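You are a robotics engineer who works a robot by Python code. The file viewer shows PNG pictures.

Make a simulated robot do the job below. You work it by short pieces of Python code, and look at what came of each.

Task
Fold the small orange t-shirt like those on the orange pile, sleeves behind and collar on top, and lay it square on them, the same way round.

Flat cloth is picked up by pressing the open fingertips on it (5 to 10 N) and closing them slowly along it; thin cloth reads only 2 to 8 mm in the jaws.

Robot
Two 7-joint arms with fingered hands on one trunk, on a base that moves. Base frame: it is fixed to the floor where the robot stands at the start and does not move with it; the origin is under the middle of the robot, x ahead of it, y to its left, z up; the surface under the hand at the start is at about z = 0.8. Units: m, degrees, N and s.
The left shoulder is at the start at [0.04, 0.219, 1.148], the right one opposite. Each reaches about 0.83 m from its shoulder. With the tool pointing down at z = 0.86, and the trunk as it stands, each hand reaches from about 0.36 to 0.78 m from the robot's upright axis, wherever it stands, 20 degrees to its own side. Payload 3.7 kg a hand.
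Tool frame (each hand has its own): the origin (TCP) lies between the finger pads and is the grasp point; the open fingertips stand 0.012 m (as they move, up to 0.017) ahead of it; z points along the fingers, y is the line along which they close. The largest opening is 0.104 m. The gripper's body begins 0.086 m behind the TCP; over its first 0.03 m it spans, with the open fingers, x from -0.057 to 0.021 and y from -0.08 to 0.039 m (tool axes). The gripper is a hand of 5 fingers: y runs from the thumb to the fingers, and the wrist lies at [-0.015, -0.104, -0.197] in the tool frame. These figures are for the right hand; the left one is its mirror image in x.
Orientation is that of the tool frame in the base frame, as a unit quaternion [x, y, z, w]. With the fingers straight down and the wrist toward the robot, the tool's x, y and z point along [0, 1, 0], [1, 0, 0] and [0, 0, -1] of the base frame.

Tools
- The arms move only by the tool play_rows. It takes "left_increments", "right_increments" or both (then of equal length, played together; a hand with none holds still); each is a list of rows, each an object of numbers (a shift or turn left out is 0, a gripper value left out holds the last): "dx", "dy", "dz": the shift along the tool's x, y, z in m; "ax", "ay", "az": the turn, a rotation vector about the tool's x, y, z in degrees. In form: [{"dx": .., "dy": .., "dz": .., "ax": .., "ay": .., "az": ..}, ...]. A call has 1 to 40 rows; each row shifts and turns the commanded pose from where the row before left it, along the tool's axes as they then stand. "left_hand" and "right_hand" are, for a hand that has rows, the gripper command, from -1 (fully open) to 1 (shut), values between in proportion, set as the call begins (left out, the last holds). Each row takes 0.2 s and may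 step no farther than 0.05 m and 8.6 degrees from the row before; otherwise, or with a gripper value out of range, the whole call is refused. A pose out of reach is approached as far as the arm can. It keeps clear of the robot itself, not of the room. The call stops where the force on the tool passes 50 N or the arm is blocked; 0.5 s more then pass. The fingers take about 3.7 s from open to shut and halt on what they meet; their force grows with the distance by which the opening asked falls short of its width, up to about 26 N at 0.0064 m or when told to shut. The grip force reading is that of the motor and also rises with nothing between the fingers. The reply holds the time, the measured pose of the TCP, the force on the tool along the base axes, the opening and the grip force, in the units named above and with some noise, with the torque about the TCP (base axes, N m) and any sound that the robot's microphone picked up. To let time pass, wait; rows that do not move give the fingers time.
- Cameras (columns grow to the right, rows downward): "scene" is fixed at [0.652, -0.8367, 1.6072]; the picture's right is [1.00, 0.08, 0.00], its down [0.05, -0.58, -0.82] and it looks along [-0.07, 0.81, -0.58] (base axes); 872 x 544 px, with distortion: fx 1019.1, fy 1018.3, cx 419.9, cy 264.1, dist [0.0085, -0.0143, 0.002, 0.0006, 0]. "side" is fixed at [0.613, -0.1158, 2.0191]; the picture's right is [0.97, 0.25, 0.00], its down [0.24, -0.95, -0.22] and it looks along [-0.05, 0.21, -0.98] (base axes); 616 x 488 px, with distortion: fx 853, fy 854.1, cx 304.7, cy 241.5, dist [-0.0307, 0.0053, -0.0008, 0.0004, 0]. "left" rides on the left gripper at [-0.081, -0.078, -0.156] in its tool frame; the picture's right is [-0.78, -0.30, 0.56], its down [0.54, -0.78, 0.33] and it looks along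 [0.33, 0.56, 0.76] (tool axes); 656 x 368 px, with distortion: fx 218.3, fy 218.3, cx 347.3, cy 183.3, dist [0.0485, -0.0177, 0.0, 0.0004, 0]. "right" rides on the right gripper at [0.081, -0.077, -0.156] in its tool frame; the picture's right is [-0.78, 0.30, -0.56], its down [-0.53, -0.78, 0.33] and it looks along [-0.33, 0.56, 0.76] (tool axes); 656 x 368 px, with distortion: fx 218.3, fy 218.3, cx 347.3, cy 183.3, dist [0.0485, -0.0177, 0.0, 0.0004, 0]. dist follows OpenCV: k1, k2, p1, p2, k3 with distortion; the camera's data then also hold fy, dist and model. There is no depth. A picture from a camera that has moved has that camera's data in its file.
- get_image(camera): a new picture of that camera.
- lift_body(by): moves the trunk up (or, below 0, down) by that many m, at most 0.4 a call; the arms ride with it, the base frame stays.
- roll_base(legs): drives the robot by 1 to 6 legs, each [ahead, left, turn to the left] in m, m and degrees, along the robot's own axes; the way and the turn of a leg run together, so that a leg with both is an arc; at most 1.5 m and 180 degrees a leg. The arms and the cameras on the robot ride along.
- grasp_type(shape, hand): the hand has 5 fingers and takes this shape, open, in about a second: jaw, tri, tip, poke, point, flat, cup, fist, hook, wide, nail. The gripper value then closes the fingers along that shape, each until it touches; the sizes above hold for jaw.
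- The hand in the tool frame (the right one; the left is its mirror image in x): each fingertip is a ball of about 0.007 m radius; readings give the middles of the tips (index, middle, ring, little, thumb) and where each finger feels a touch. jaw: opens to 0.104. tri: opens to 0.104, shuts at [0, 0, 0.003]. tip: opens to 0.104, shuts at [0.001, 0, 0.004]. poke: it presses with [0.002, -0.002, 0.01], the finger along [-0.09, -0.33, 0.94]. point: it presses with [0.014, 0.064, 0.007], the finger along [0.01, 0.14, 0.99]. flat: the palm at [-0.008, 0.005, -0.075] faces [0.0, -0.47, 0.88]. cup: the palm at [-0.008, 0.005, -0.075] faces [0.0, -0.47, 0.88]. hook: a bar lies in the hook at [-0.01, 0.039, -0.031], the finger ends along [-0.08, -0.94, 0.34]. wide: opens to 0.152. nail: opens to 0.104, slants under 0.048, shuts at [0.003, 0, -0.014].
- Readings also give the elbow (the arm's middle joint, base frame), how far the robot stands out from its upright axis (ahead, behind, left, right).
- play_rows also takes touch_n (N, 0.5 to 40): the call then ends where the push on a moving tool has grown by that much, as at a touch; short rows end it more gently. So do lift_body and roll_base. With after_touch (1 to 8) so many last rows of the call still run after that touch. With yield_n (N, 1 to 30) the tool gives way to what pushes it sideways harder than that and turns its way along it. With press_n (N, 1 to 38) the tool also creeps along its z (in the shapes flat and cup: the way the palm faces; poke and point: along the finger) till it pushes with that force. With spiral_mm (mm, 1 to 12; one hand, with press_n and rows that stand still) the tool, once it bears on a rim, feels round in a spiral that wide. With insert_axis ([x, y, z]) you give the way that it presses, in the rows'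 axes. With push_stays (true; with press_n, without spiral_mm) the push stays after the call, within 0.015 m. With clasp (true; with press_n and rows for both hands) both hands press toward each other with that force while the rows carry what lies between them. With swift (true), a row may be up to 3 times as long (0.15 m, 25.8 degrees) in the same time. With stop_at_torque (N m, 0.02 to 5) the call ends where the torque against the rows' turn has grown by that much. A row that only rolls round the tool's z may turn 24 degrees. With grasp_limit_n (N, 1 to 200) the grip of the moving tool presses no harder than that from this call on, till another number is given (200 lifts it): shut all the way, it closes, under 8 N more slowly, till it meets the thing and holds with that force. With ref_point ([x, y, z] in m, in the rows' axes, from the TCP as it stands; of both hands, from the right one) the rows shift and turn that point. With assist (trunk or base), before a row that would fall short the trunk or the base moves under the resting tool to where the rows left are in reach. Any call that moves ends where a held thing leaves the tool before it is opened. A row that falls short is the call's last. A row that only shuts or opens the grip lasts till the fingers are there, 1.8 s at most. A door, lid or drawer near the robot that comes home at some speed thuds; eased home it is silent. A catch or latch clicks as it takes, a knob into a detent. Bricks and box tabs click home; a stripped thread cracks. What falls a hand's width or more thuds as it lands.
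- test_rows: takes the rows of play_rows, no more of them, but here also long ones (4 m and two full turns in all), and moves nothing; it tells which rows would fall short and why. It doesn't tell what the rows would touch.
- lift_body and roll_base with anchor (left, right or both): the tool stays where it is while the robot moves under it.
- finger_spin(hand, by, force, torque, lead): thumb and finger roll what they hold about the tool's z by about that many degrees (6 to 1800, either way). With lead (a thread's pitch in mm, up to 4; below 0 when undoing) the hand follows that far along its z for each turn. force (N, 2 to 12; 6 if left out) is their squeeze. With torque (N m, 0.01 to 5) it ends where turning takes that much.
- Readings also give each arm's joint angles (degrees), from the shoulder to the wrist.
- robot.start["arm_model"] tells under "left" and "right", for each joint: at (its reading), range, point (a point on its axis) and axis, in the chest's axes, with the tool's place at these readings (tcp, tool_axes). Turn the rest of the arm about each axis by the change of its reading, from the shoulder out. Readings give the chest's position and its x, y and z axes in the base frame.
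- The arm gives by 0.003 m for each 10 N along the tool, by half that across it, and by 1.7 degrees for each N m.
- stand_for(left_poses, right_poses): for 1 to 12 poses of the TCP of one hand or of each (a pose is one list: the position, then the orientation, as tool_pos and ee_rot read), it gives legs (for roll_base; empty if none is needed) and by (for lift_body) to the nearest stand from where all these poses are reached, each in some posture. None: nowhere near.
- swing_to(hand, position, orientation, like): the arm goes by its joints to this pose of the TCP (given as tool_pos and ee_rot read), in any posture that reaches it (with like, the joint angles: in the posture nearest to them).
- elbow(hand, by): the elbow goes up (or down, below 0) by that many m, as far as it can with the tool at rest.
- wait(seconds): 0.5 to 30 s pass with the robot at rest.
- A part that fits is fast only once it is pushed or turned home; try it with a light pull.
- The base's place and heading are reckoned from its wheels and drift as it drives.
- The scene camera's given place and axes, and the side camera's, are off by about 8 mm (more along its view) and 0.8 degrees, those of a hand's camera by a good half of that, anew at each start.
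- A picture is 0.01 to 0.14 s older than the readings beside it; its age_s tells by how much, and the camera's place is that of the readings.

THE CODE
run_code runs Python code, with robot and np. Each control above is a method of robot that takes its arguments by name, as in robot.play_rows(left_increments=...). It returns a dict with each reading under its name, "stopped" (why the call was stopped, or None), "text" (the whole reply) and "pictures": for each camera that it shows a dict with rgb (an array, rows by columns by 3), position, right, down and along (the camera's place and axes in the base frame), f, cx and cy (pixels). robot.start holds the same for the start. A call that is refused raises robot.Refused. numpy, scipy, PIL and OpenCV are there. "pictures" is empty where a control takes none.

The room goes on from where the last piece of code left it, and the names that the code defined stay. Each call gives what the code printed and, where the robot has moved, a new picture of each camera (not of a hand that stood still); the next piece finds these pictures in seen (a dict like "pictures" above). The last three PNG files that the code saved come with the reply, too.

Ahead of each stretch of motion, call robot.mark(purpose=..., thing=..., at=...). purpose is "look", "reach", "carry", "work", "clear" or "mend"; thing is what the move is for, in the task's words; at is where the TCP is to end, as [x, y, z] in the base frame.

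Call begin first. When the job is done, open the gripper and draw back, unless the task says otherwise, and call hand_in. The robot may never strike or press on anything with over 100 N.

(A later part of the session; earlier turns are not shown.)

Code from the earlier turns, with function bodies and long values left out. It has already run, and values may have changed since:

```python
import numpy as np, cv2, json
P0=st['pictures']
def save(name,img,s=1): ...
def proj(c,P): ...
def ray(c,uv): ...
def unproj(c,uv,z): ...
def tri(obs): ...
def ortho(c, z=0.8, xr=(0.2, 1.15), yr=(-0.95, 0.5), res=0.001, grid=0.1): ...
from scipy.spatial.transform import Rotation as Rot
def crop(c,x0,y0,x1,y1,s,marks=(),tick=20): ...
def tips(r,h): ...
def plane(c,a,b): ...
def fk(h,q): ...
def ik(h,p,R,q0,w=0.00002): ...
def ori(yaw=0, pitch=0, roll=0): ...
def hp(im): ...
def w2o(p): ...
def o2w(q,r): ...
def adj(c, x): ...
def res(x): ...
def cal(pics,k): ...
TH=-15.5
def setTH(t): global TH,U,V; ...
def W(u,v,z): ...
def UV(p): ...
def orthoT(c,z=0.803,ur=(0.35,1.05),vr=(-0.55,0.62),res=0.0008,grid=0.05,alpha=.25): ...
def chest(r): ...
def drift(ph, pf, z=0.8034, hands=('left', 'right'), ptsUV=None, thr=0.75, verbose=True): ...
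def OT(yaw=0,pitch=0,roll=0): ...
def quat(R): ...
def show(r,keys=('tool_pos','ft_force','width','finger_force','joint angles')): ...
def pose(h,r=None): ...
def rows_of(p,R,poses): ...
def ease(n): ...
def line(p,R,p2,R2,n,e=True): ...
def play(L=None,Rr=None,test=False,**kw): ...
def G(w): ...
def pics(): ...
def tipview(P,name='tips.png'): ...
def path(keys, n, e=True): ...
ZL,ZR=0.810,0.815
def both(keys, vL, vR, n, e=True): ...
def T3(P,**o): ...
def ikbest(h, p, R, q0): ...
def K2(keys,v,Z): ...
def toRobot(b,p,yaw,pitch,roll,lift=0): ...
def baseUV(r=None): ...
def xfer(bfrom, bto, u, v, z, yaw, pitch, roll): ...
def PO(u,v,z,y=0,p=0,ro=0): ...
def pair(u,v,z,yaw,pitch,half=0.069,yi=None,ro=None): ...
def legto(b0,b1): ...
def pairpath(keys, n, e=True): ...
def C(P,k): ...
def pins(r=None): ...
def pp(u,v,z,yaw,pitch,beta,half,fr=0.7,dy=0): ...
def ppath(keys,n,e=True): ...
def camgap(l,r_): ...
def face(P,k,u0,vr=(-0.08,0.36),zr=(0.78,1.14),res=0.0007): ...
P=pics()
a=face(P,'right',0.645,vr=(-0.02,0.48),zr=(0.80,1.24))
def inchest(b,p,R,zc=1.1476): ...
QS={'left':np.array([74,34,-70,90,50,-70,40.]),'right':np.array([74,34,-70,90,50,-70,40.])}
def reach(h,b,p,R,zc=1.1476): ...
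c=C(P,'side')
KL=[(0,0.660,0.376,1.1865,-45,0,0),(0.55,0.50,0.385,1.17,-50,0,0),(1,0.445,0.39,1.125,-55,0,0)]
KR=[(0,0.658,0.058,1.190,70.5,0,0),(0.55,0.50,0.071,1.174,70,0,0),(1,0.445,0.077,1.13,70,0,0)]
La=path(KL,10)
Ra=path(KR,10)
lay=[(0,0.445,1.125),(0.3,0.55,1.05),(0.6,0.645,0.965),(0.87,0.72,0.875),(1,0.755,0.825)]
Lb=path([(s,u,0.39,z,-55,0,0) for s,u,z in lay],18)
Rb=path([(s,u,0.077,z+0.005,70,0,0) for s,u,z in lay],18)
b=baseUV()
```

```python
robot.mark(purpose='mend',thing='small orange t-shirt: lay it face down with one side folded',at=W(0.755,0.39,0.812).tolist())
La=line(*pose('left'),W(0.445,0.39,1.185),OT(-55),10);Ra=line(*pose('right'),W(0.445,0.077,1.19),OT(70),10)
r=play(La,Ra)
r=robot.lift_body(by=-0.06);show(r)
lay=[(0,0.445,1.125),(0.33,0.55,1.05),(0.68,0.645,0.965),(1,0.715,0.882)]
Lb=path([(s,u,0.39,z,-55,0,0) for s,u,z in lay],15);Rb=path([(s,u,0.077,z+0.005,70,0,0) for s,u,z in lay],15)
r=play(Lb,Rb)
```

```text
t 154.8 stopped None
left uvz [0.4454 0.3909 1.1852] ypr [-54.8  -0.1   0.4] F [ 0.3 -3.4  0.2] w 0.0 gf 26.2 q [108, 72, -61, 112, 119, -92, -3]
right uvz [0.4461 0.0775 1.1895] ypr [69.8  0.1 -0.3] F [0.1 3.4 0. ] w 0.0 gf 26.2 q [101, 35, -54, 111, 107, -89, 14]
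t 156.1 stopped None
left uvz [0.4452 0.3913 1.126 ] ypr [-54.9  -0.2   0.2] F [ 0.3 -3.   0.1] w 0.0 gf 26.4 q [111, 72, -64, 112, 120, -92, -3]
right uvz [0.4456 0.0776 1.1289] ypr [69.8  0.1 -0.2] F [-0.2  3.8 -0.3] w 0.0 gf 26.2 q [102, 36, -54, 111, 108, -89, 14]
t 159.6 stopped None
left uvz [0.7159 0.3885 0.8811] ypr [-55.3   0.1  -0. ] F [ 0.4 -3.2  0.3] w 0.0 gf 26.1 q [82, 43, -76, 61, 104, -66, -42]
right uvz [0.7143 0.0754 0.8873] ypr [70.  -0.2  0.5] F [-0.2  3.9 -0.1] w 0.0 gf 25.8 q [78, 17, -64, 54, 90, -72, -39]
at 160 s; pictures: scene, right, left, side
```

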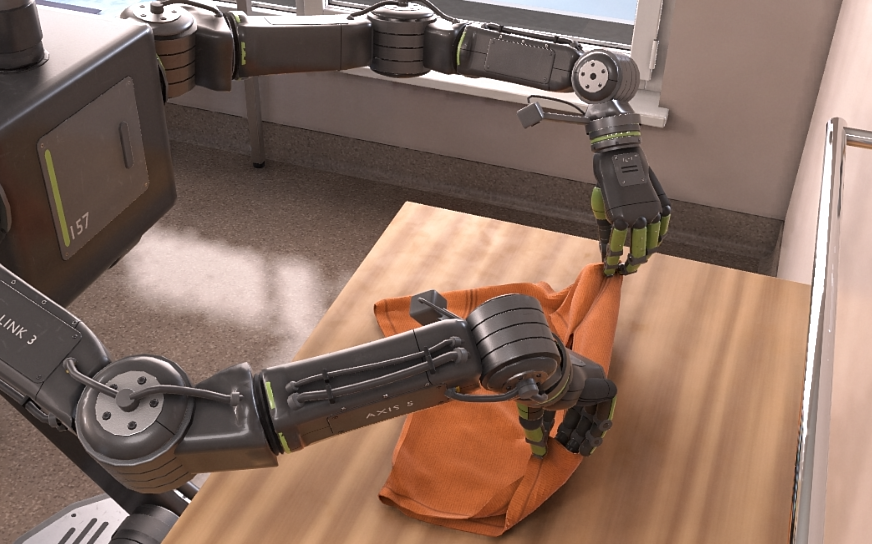

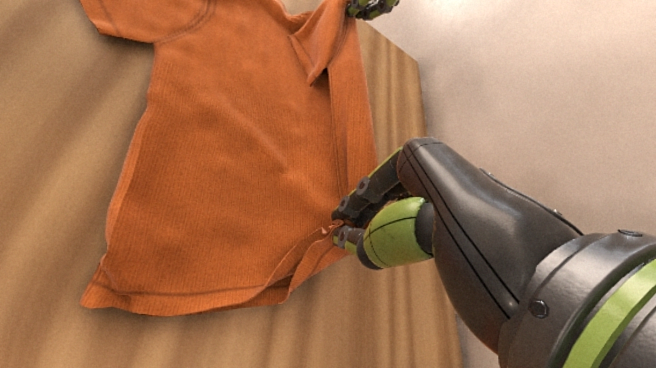

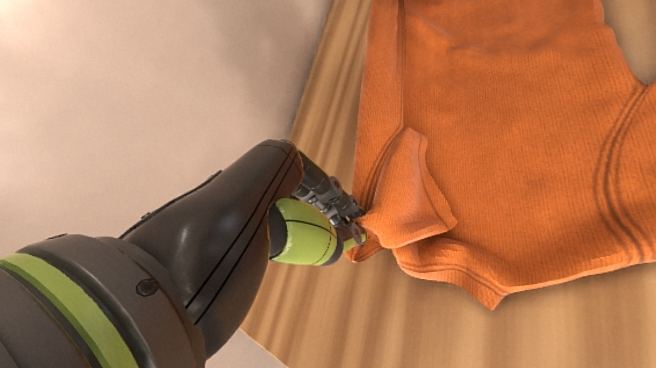

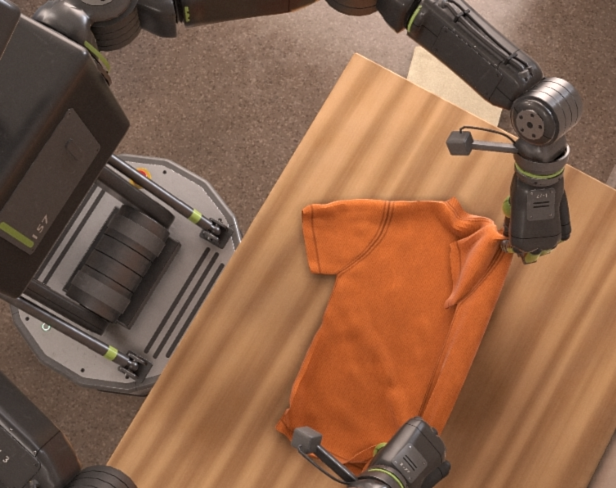

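```python
P=pics()
save('a.png',orthoT(C(P,'side'),0.803,(0.36,0.86),(-0.05,0.52),0.0006))
save('b.png',np.hstack([orthoT(C(P,'left'),0.803,(0.36,0.86),(-0.05,0.52),0.0008),orthoT(C(P,'right'),0.803,(0.36,0.86),(-0.05,0.52),0.0008)]))
```

```text
at 160 s; pictures: a.png, b.png
```

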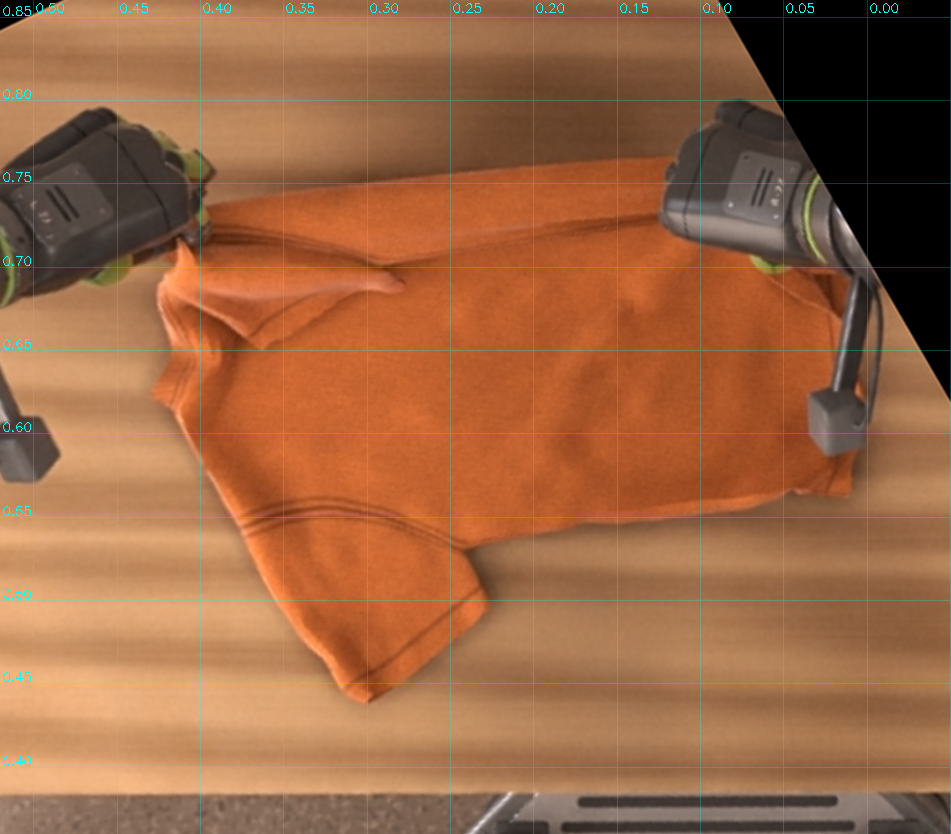

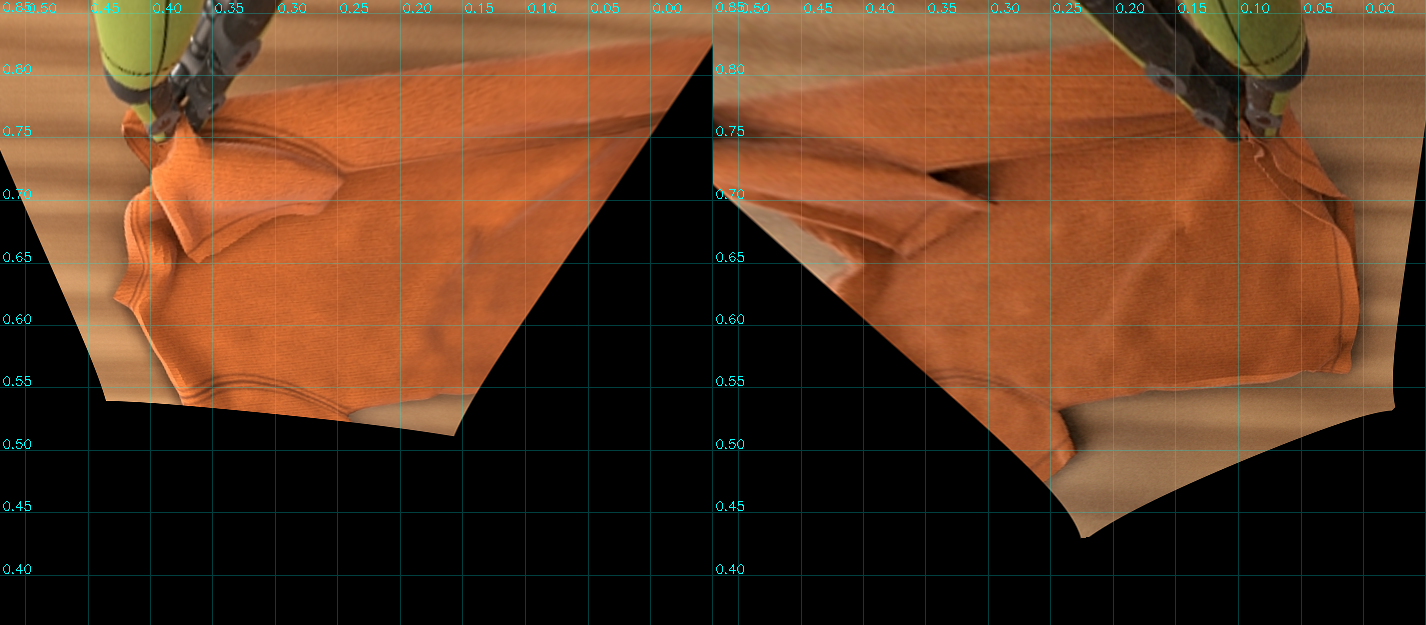

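```python
Lb=path([(0,0.716,0.3885,0.881,-55,0,0),(0.6,0.748,0.39,0.848,-58,0,0),(1,0.76,0.391,0.824,-60,0,0)],7)
Rb=path([(0,0.714,0.0754,0.887,70,0,0),(0.6,0.757,0.077,0.853,70,0,0),(1,0.773,0.078,0.829,70,0,0)],7)
t=play(Lb,Rb,test=True)
if 'every row is in reach' in t['text']:
    r=play(Lb,Rb)
    P=pics()
    save('a.png',orthoT(C(P,'side'),0.803,(0.36,0.86),(-0.05,0.52),0.0006))
    tipview(P,'b.png')
```

```text
right hand would fall short: row 6, 7 (row 6: the arm is stretched; short by 0.011 m and 0.0 degrees; no clear posture reaches the last pose from here; it does with the base 0.1 m ahead and 0.0 to the left; it does with the tool turned by [5.0, -30.0, 0.0] degrees about the base axes; with assist the robot looks for a place from which the rows are in reach)
left fingertips at the last pose, as now bent (base frame): [[0.832, 0.168, 0.819], [0.85, 0.173, 0.819], [0.864, 0.183, 0.824], [0.878, 0.185, 0.836], [0.835, 0.183, 0.82]]
right fingertips at the last pose, as now bent (base frame): [[0.763, -0.127, 0.825], [0.779, -0.136, 0.824], [0.79, -0.149, 0.829], [0.802, -0.157, 0.841], [0.761, -0.144, 0.826]]
at 160 s; pictures: scene, side
```

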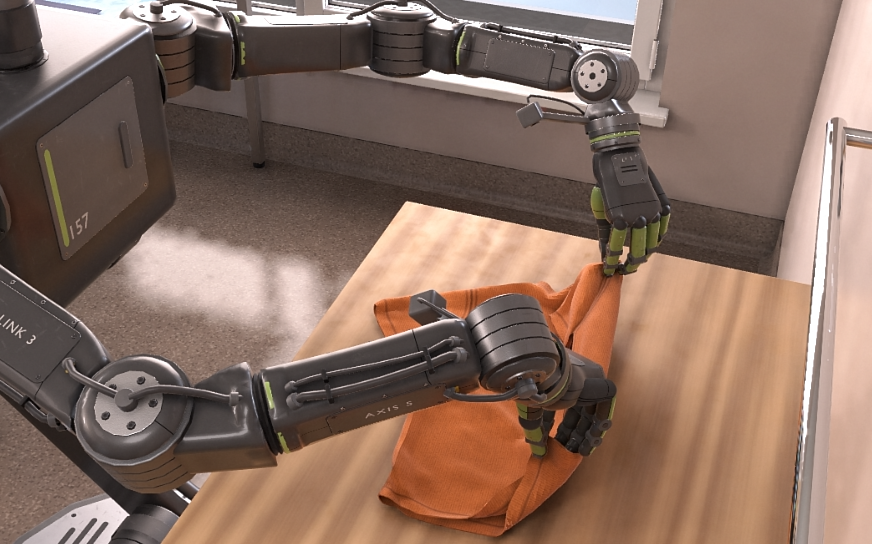

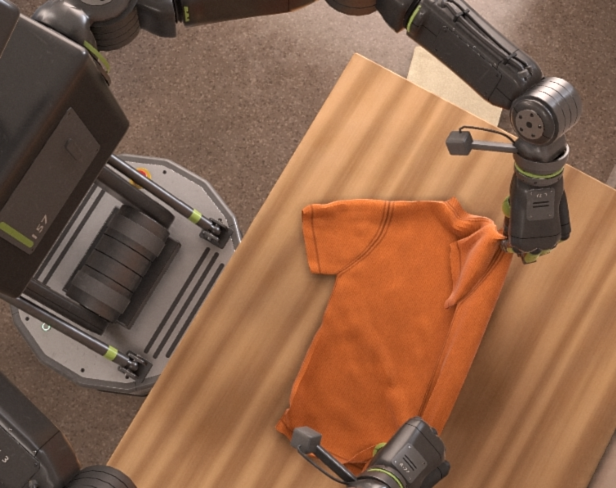

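```python
Rb=path([(0,0.714,0.0754,0.887,70,0,0),(0.6,0.757,0.077,0.853,70,2,-6),(1,0.773,0.078,0.829,70,2,-8)],7)
t=play(Lb,Rb,test=True)
if 'every row is in reach' in t['text']:
    r=play(Lb,Rb)
    P=pics()
    save('a.png',orthoT(C(P,'side'),0.803,(0.36,0.86),(-0.05,0.52),0.0006))
    tipview(P,'b.png')
```

```text
every row is in reach
left fingertips at the last pose, as now bent (base frame): [[0.832, 0.168, 0.819], [0.85, 0.173, 0.819], [0.864, 0.183, 0.824], [0.878, 0.185, 0.836], [0.835, 0.183, 0.82]]
right fingertips at the last pose, as now bent (base frame): [[0.763, -0.127, 0.824], [0.78, -0.136, 0.826], [0.79, -0.149, 0.833], [0.8, -0.156, 0.847], [0.762, -0.144, 0.826]]
t 161.6 stopped None
left uvz [0.76   0.3904 0.825 ] ypr [-59.8  -0.   -0.3] F [ 0.3 -4.1  0.4] w 0.0 gf 25.5 q [79, 27, -72, 28, 107, -70, -66]
right uvz [0.7742 0.0782 0.8302] ypr [70.1  2.1 -8.4] F [-0.6  4.2  0.5] w 0.0 gf 26.1 q [76, 8, -62, 36, 87, -61, -56]
at 162 s; pictures: scene, right, left, side, a.png, b.png
```

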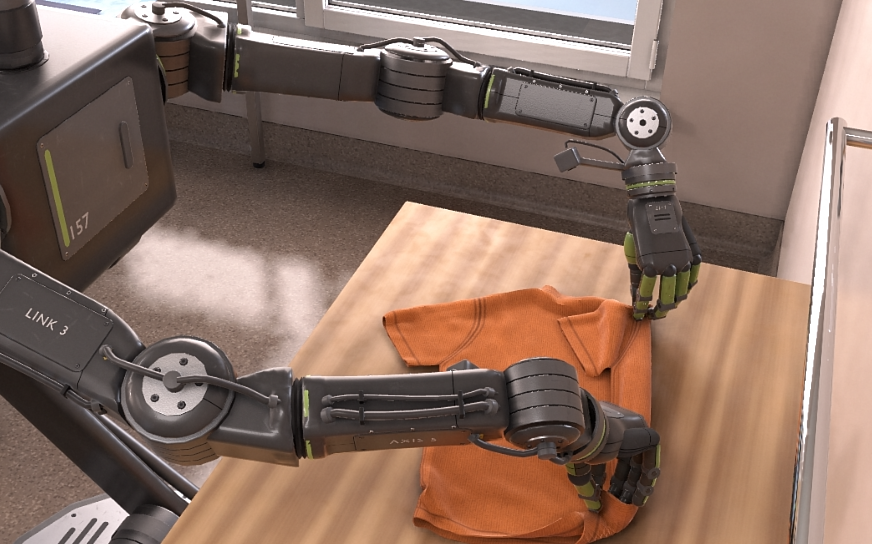

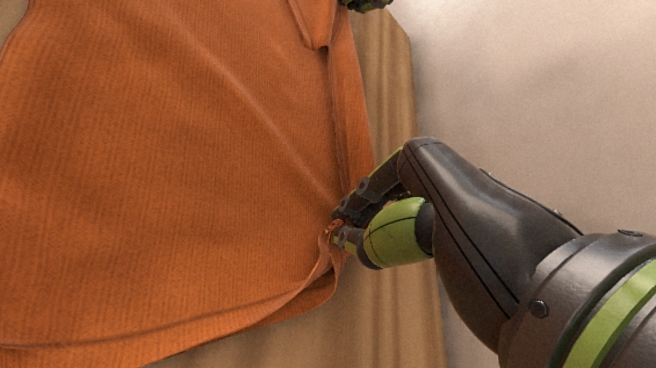

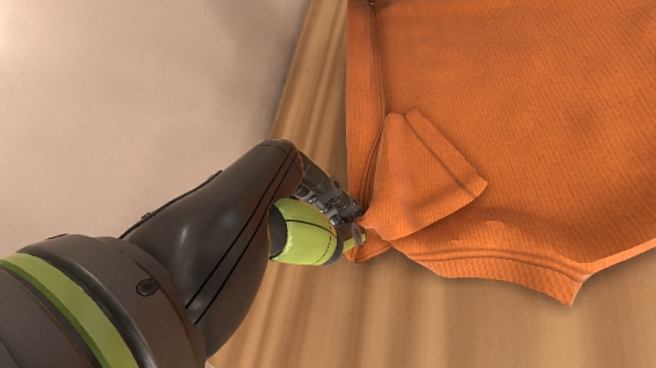

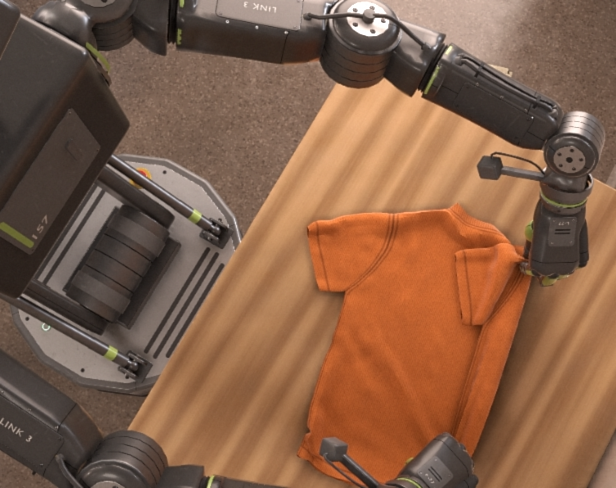

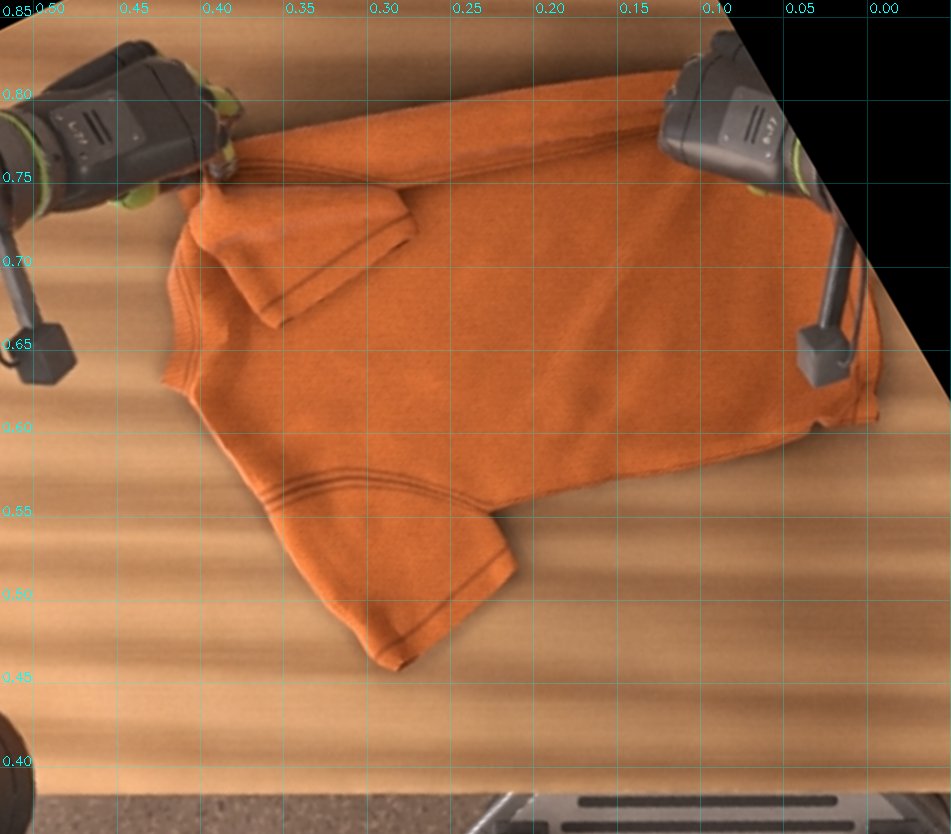

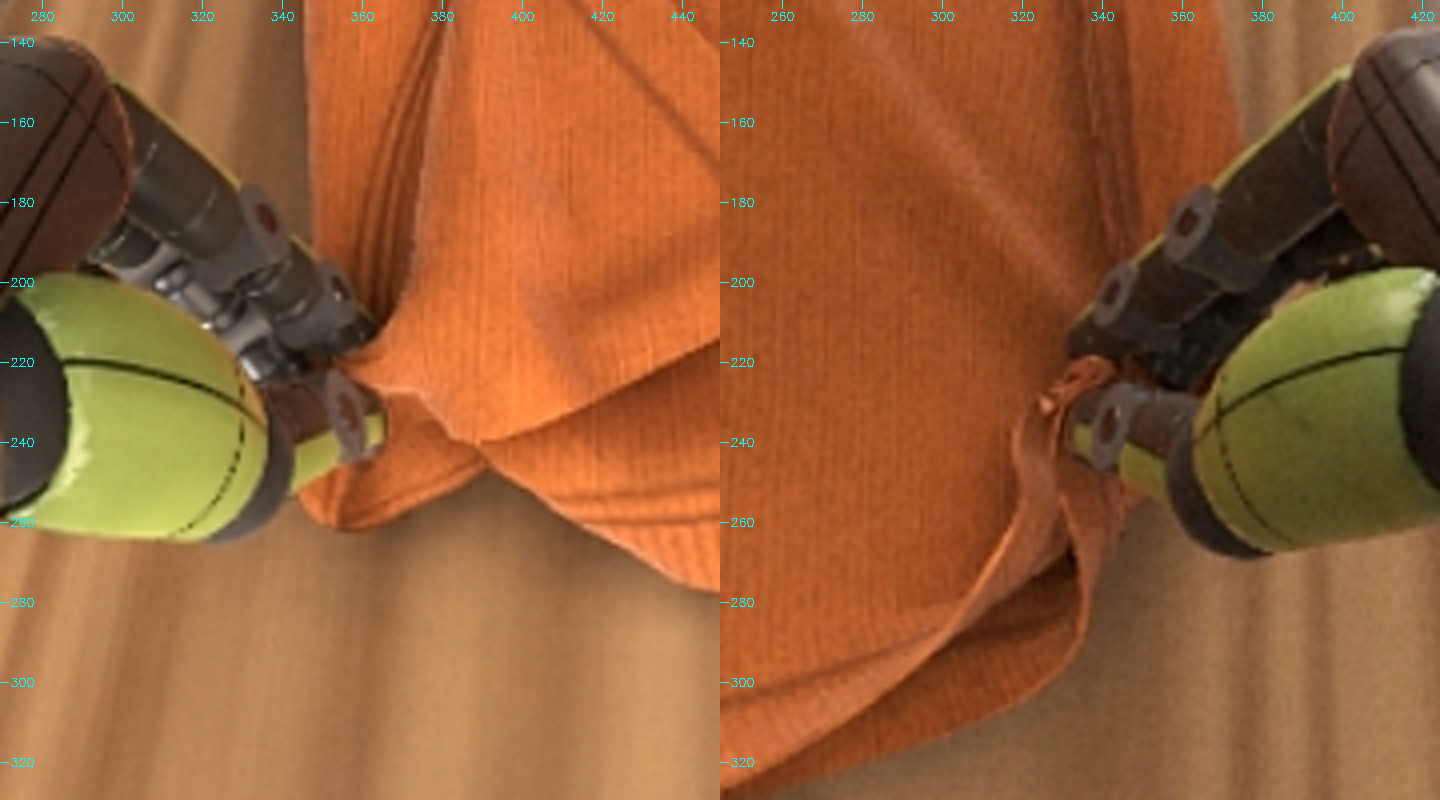

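```python
robot.mark(purpose='work',thing='small orange t-shirt: set the corners down and smooth them',at=W(0.752,0.408,0.814).tolist())
pl,Rl=pose('left');pr,Rr_=pose('right')
r=play(line(pl,Rl,W(0.76,0.389,0.813),OT(-62),3),line(pr,Rr_,W(0.774,0.080,0.818),OT(72,0,-5),3))
pl,Rl=pose('left');pr,Rr_=pose('right')
n=8
rowsL=[dict(dy=-0.02/n)]*n;rowsR=[dict(dy=-0.019/n,dx=-0.008/n)]*n
r=robot.play_rows(left_increments=[{}]+rowsL,right_increments=[{}]+rowsR,left_hand=G(0.042),right_hand=G(0.04),press_n=4);show(r)
P=pics()
save('a.png',orthoT(C(P,'side'),0.803,(0.36,0.86),(-0.05,0.52),0.0006))
tipview(P,'b.png')
```

```text
t 162.8 stopped None
left uvz [0.7607 0.3899 0.8141] ypr [-62.    0.3   0.2] F [-0.4 -2.4  3.8] w 0.0 gf 26.4 q [79, 24, -71, 23, 108, -71, -71]
right uvz [0.7752 0.0797 0.82  ] ypr [72.   0.1 -5.4] F [1.1 3.6 5.1] w 0.0 gf 25.9 q [82, -4, -69, 6, 101, -65, -73]
t 165.7 stopped None
left uvz [0.7514 0.4066 0.8116] ypr [-62.1   0.4   0.2] F [ 1.  -3.7  3.4] w 0.044 gf 0.1 q [78, 28, -70, 28, 108, -71, -70]
right uvz [0.7762 0.0591 0.8165] ypr [72.  -0.1 -5.2] F [-0.1  3.9  3.5] w 0.0224 gf 1.1 q [82, -2, -68, 8, 100, -66, -74]
at 166 s; pictures: scene, right, left, side, a.png, b.png
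```

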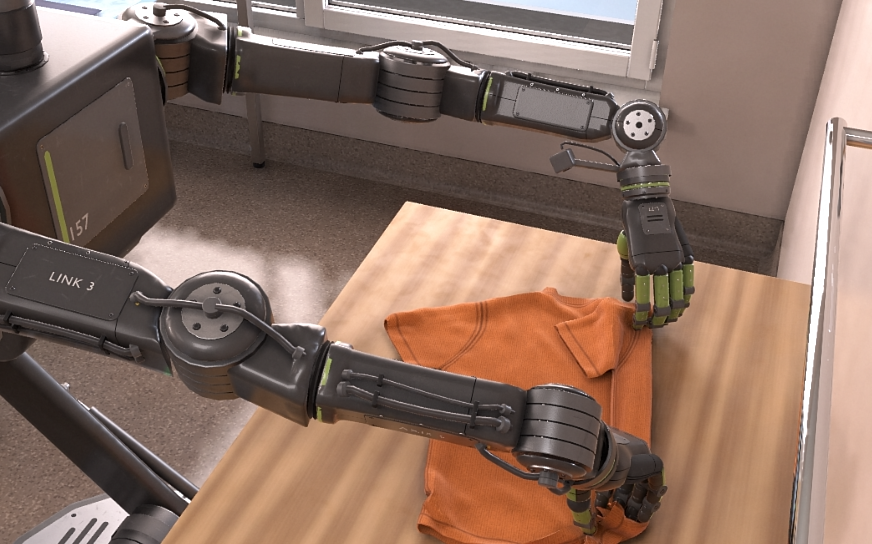

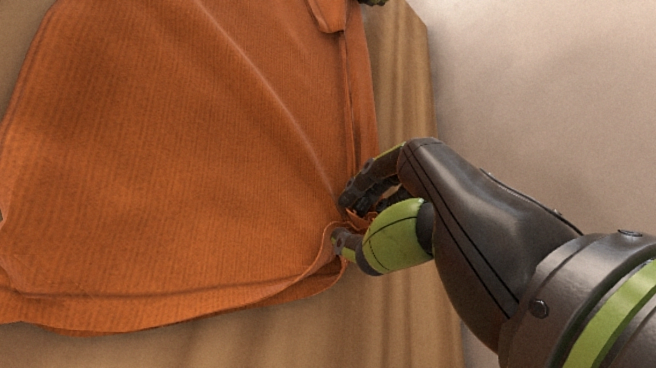

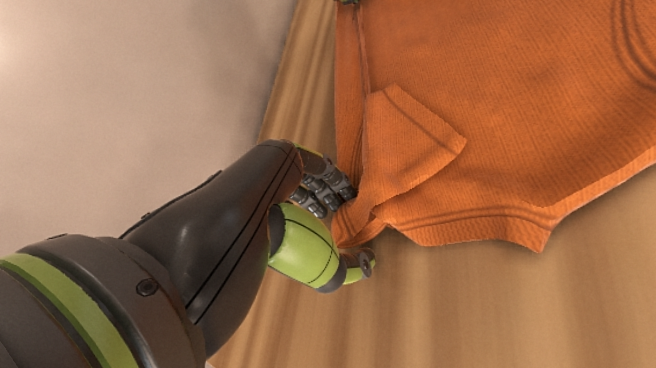

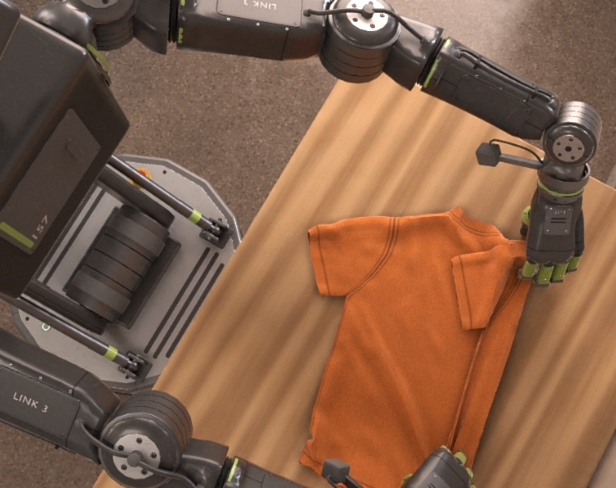

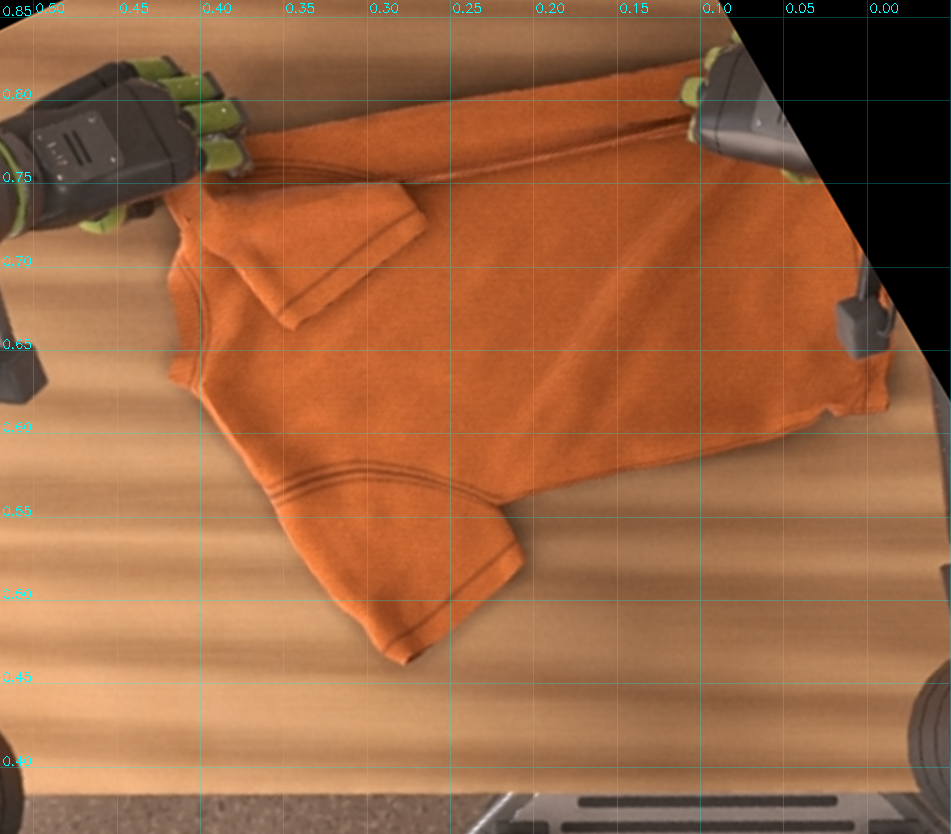

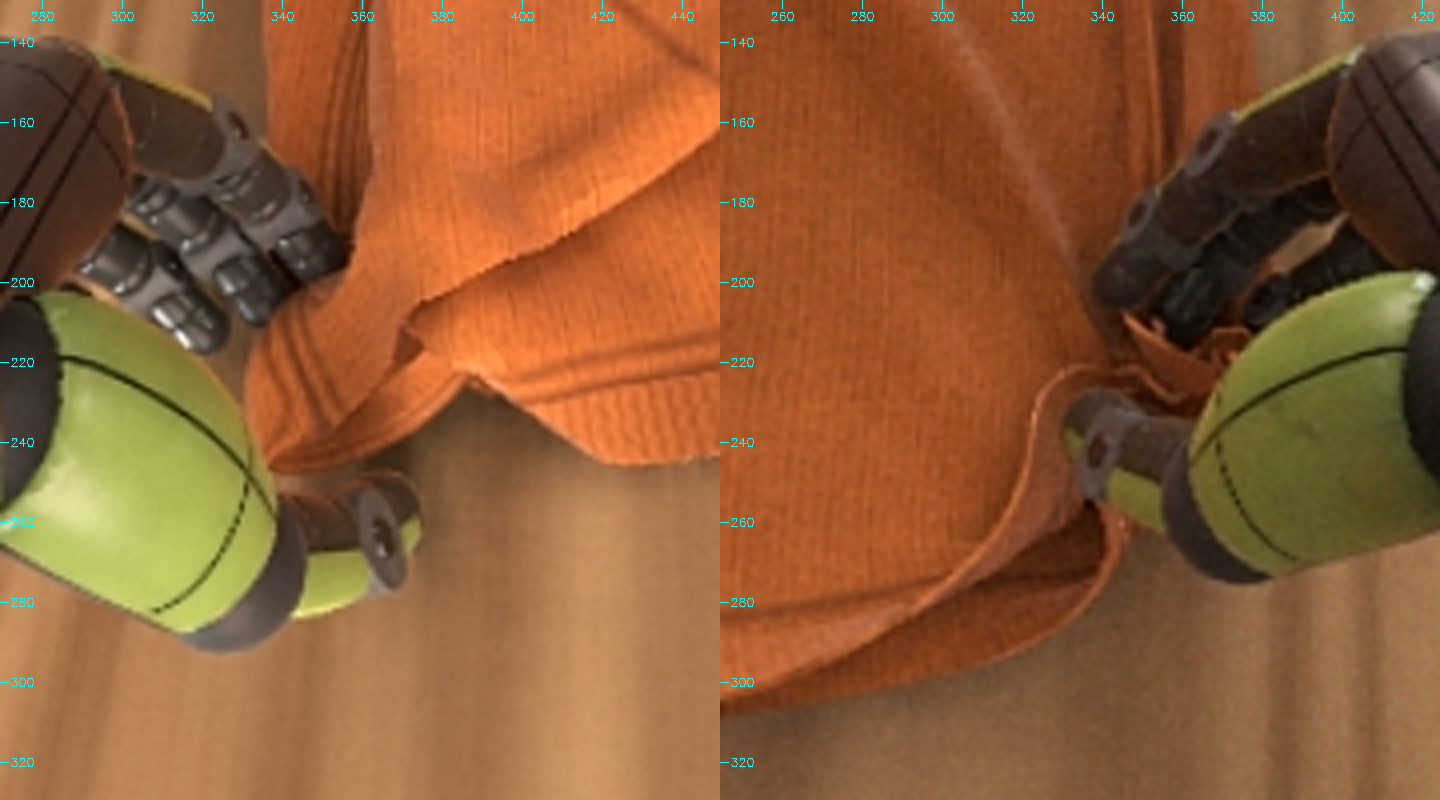

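```python
robot.mark(purpose='reach',thing='small orange t-shirt: open sleeve and near hem corner',at=W(0.47,0.30,0.87).tolist())
pl=UV(pose('left')[0]);pr=UV(pose('right')[0])
La=path([(0,*pl,-62,0,0),(0.2,pl[0]-0.003,pl[1]+0.004,0.845,-60,0,0),(0.55,0.62,0.38,0.90,-25,15,0),(1,0.47,0.31,0.885,10,30,0)],20)
Ra=path([(0,*pr,72,0,-5),(0.2,pr[0]-0.002,pr[1]-0.003,0.85,71,0,-5),(0.55,0.68,0.0,0.90,42,15,0),(1,0.585,-0.01,0.89,13,30,0)],20)
t=play(La,Ra,test=True)
if 'every row is in reach' in t['text']:
    r=play(La,Ra,left_hand=G(0.046),right_hand=G(0.046))
    P=pics()
    save('a.png',orthoT(C(P,'side'),0.803,(0.40,0.90),(-0.05,0.52),0.0006))
    save('b.png',orthoT(C(P,'right'),0.803,(0.52,0.90),(-0.10,0.3),0.0005))
```

```text
left hand would fall short: row 16, 17, 18, 19, 20 (row 16: joint 4 at its end (1 is at the shoulder); short by 0.017 m and 4.0 degrees; the last pose is in reach with the trunk moved by 0.1 m; with assist the robot looks for a place from which the rows are in reach)
left fingertips at the last pose, as now bent (base frame): [[0.561, 0.165, 0.893], [0.561, 0.183, 0.894], [0.562, 0.2, 0.896], [0.559, 0.214, 0.908], [0.511, 0.177, 0.865]]
right fingertips at the last pose, as now bent (base frame): [[0.578, -0.161, 0.895], [0.578, -0.177, 0.895], [0.572, -0.195, 0.895], [0.564, -0.209, 0.906], [0.549, -0.165, 0.88]]
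at 166 s; pictures: scene, side
```

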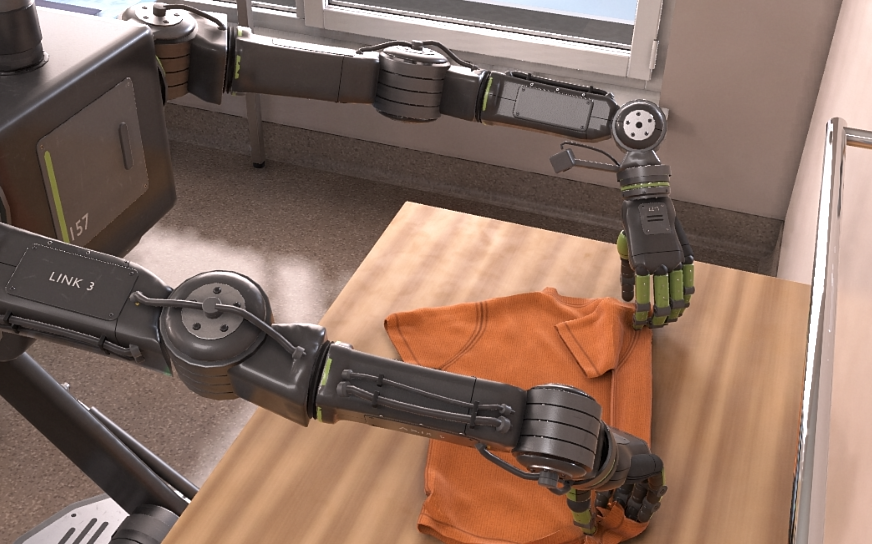

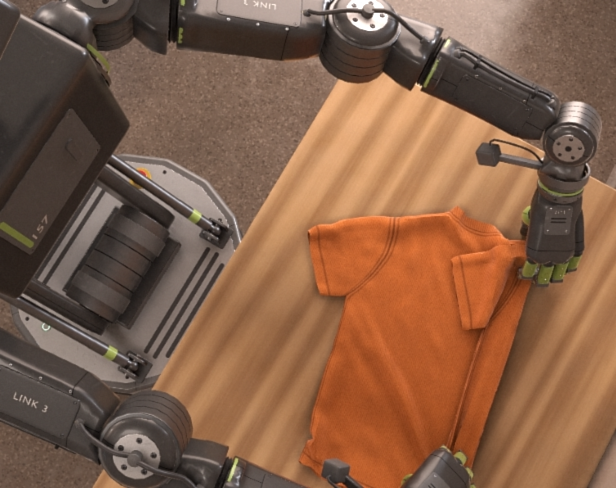

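```python
robot.mark(purpose='clear',thing='small orange t-shirt',at=W(0.751,0.407,0.89).tolist())
r=robot.lift_body(by=0.08);show(r)
P=pics()
save('a.png',orthoT(C(P,'side'),0.803,(0.40,0.90),(-0.05,0.52),0.0006))
tipview(P,'b.png')
```

```text
t 167.4 stopped None
left uvz [0.7516 0.409  0.8885] ypr [-61.9  -0.1   0.1] F [-0.1  0.3  0.2] w 0.0424 gf 0.1 q [78, 29, -71, 29, 108, -71, -70]
right uvz [0.7773 0.0571 0.8938] ypr [71.7 -0.2 -5.1] F [0.3 0.6 0. ] w 0.0382 gf 0.0 q [82, -3, -67, 4, 100, -67, -76]
at 167 s; pictures: scene, right, left, side, a.png, b.png
```

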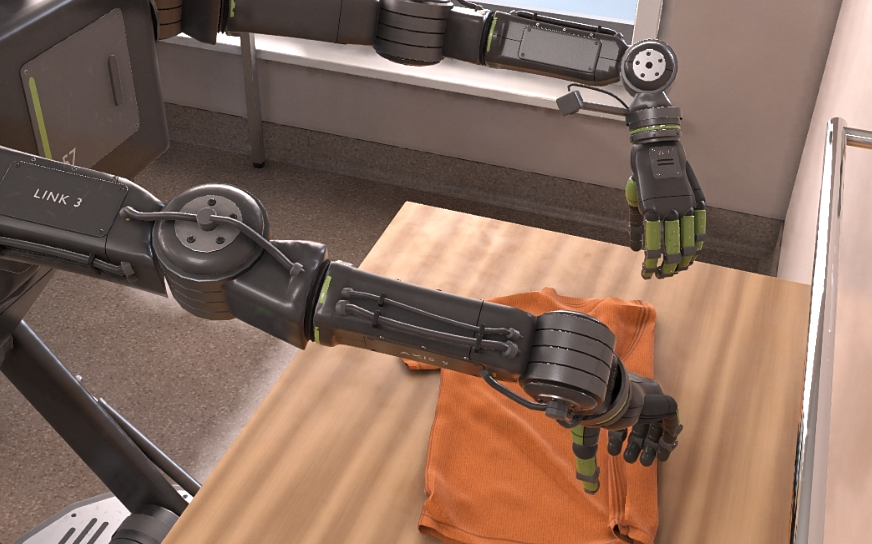

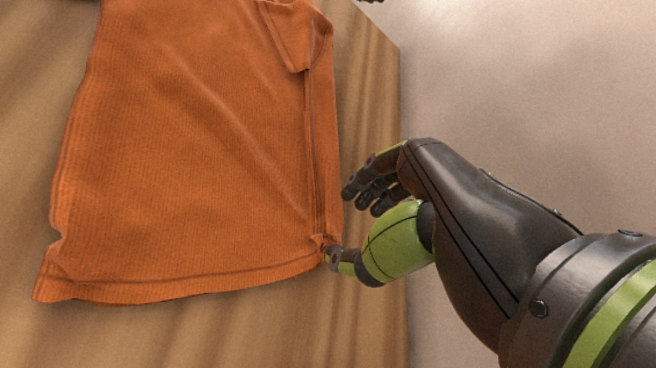

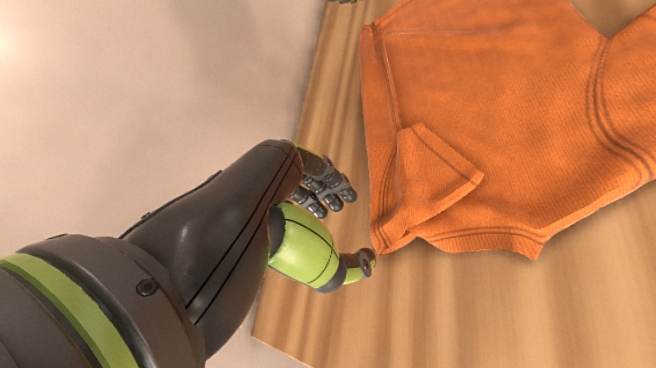

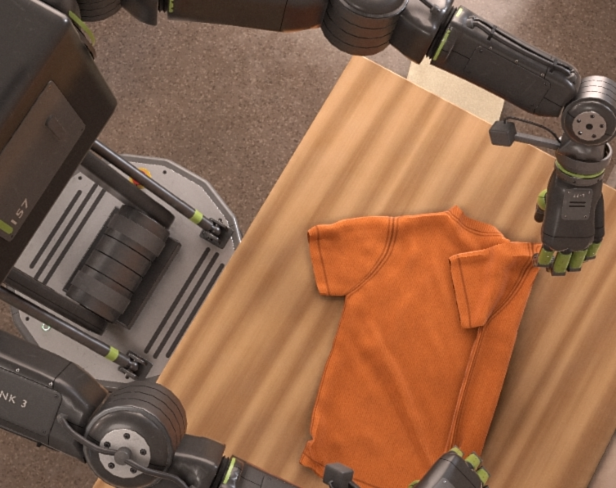

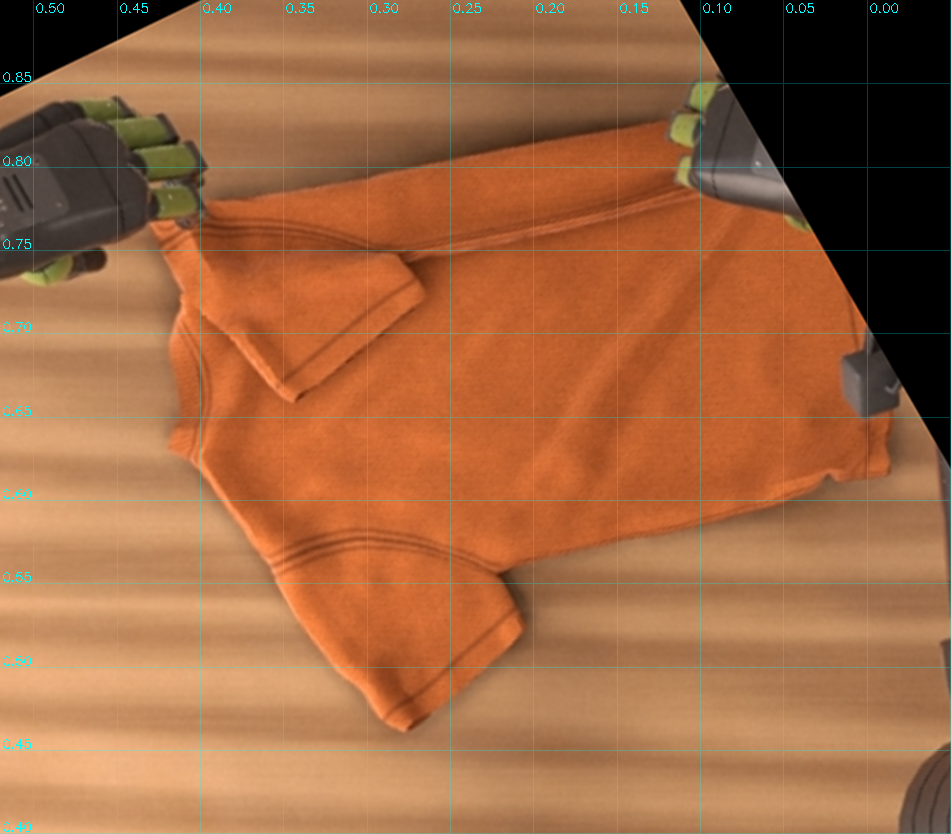

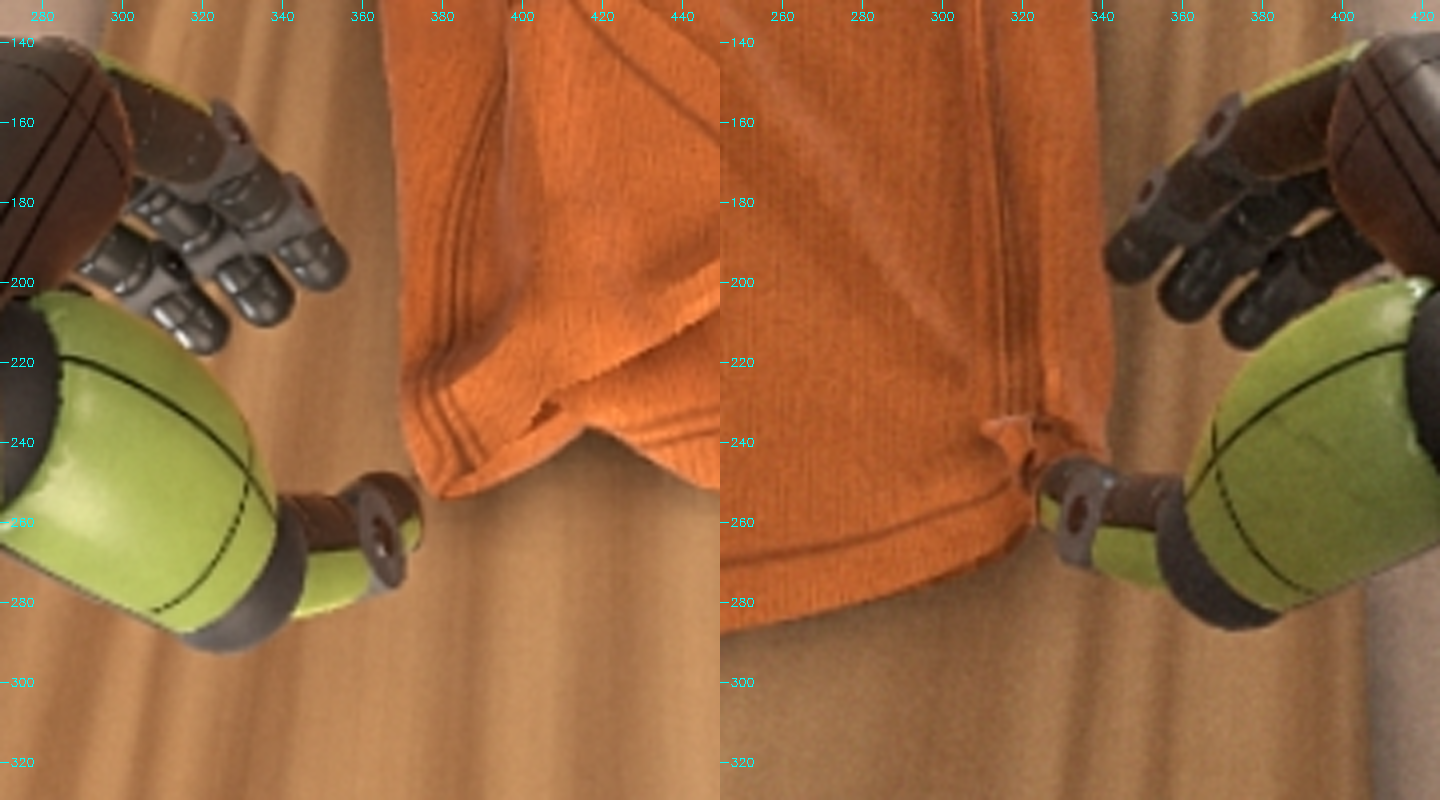

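```python
save('a.png',orthoT(cal(P0,'side'),0.803,(0.36,0.96),(-0.10,0.52),0.0006))
save('b.png',np.hstack([orthoT(C(P,'left'),0.805,(0.50,0.90),(0.0,0.5),0.0006),orthoT(C(P,'right'),0.805,(0.50,0.90),(-0.08,0.35),0.0006)]))
save('c.png',np.hstack([crop(P['scene'],520,280,700,544,3.5),crop(P['side'],420,190,570,454,3.5)]))
```

```text
at 167 s; pictures: a.png, b.png, c.png
```

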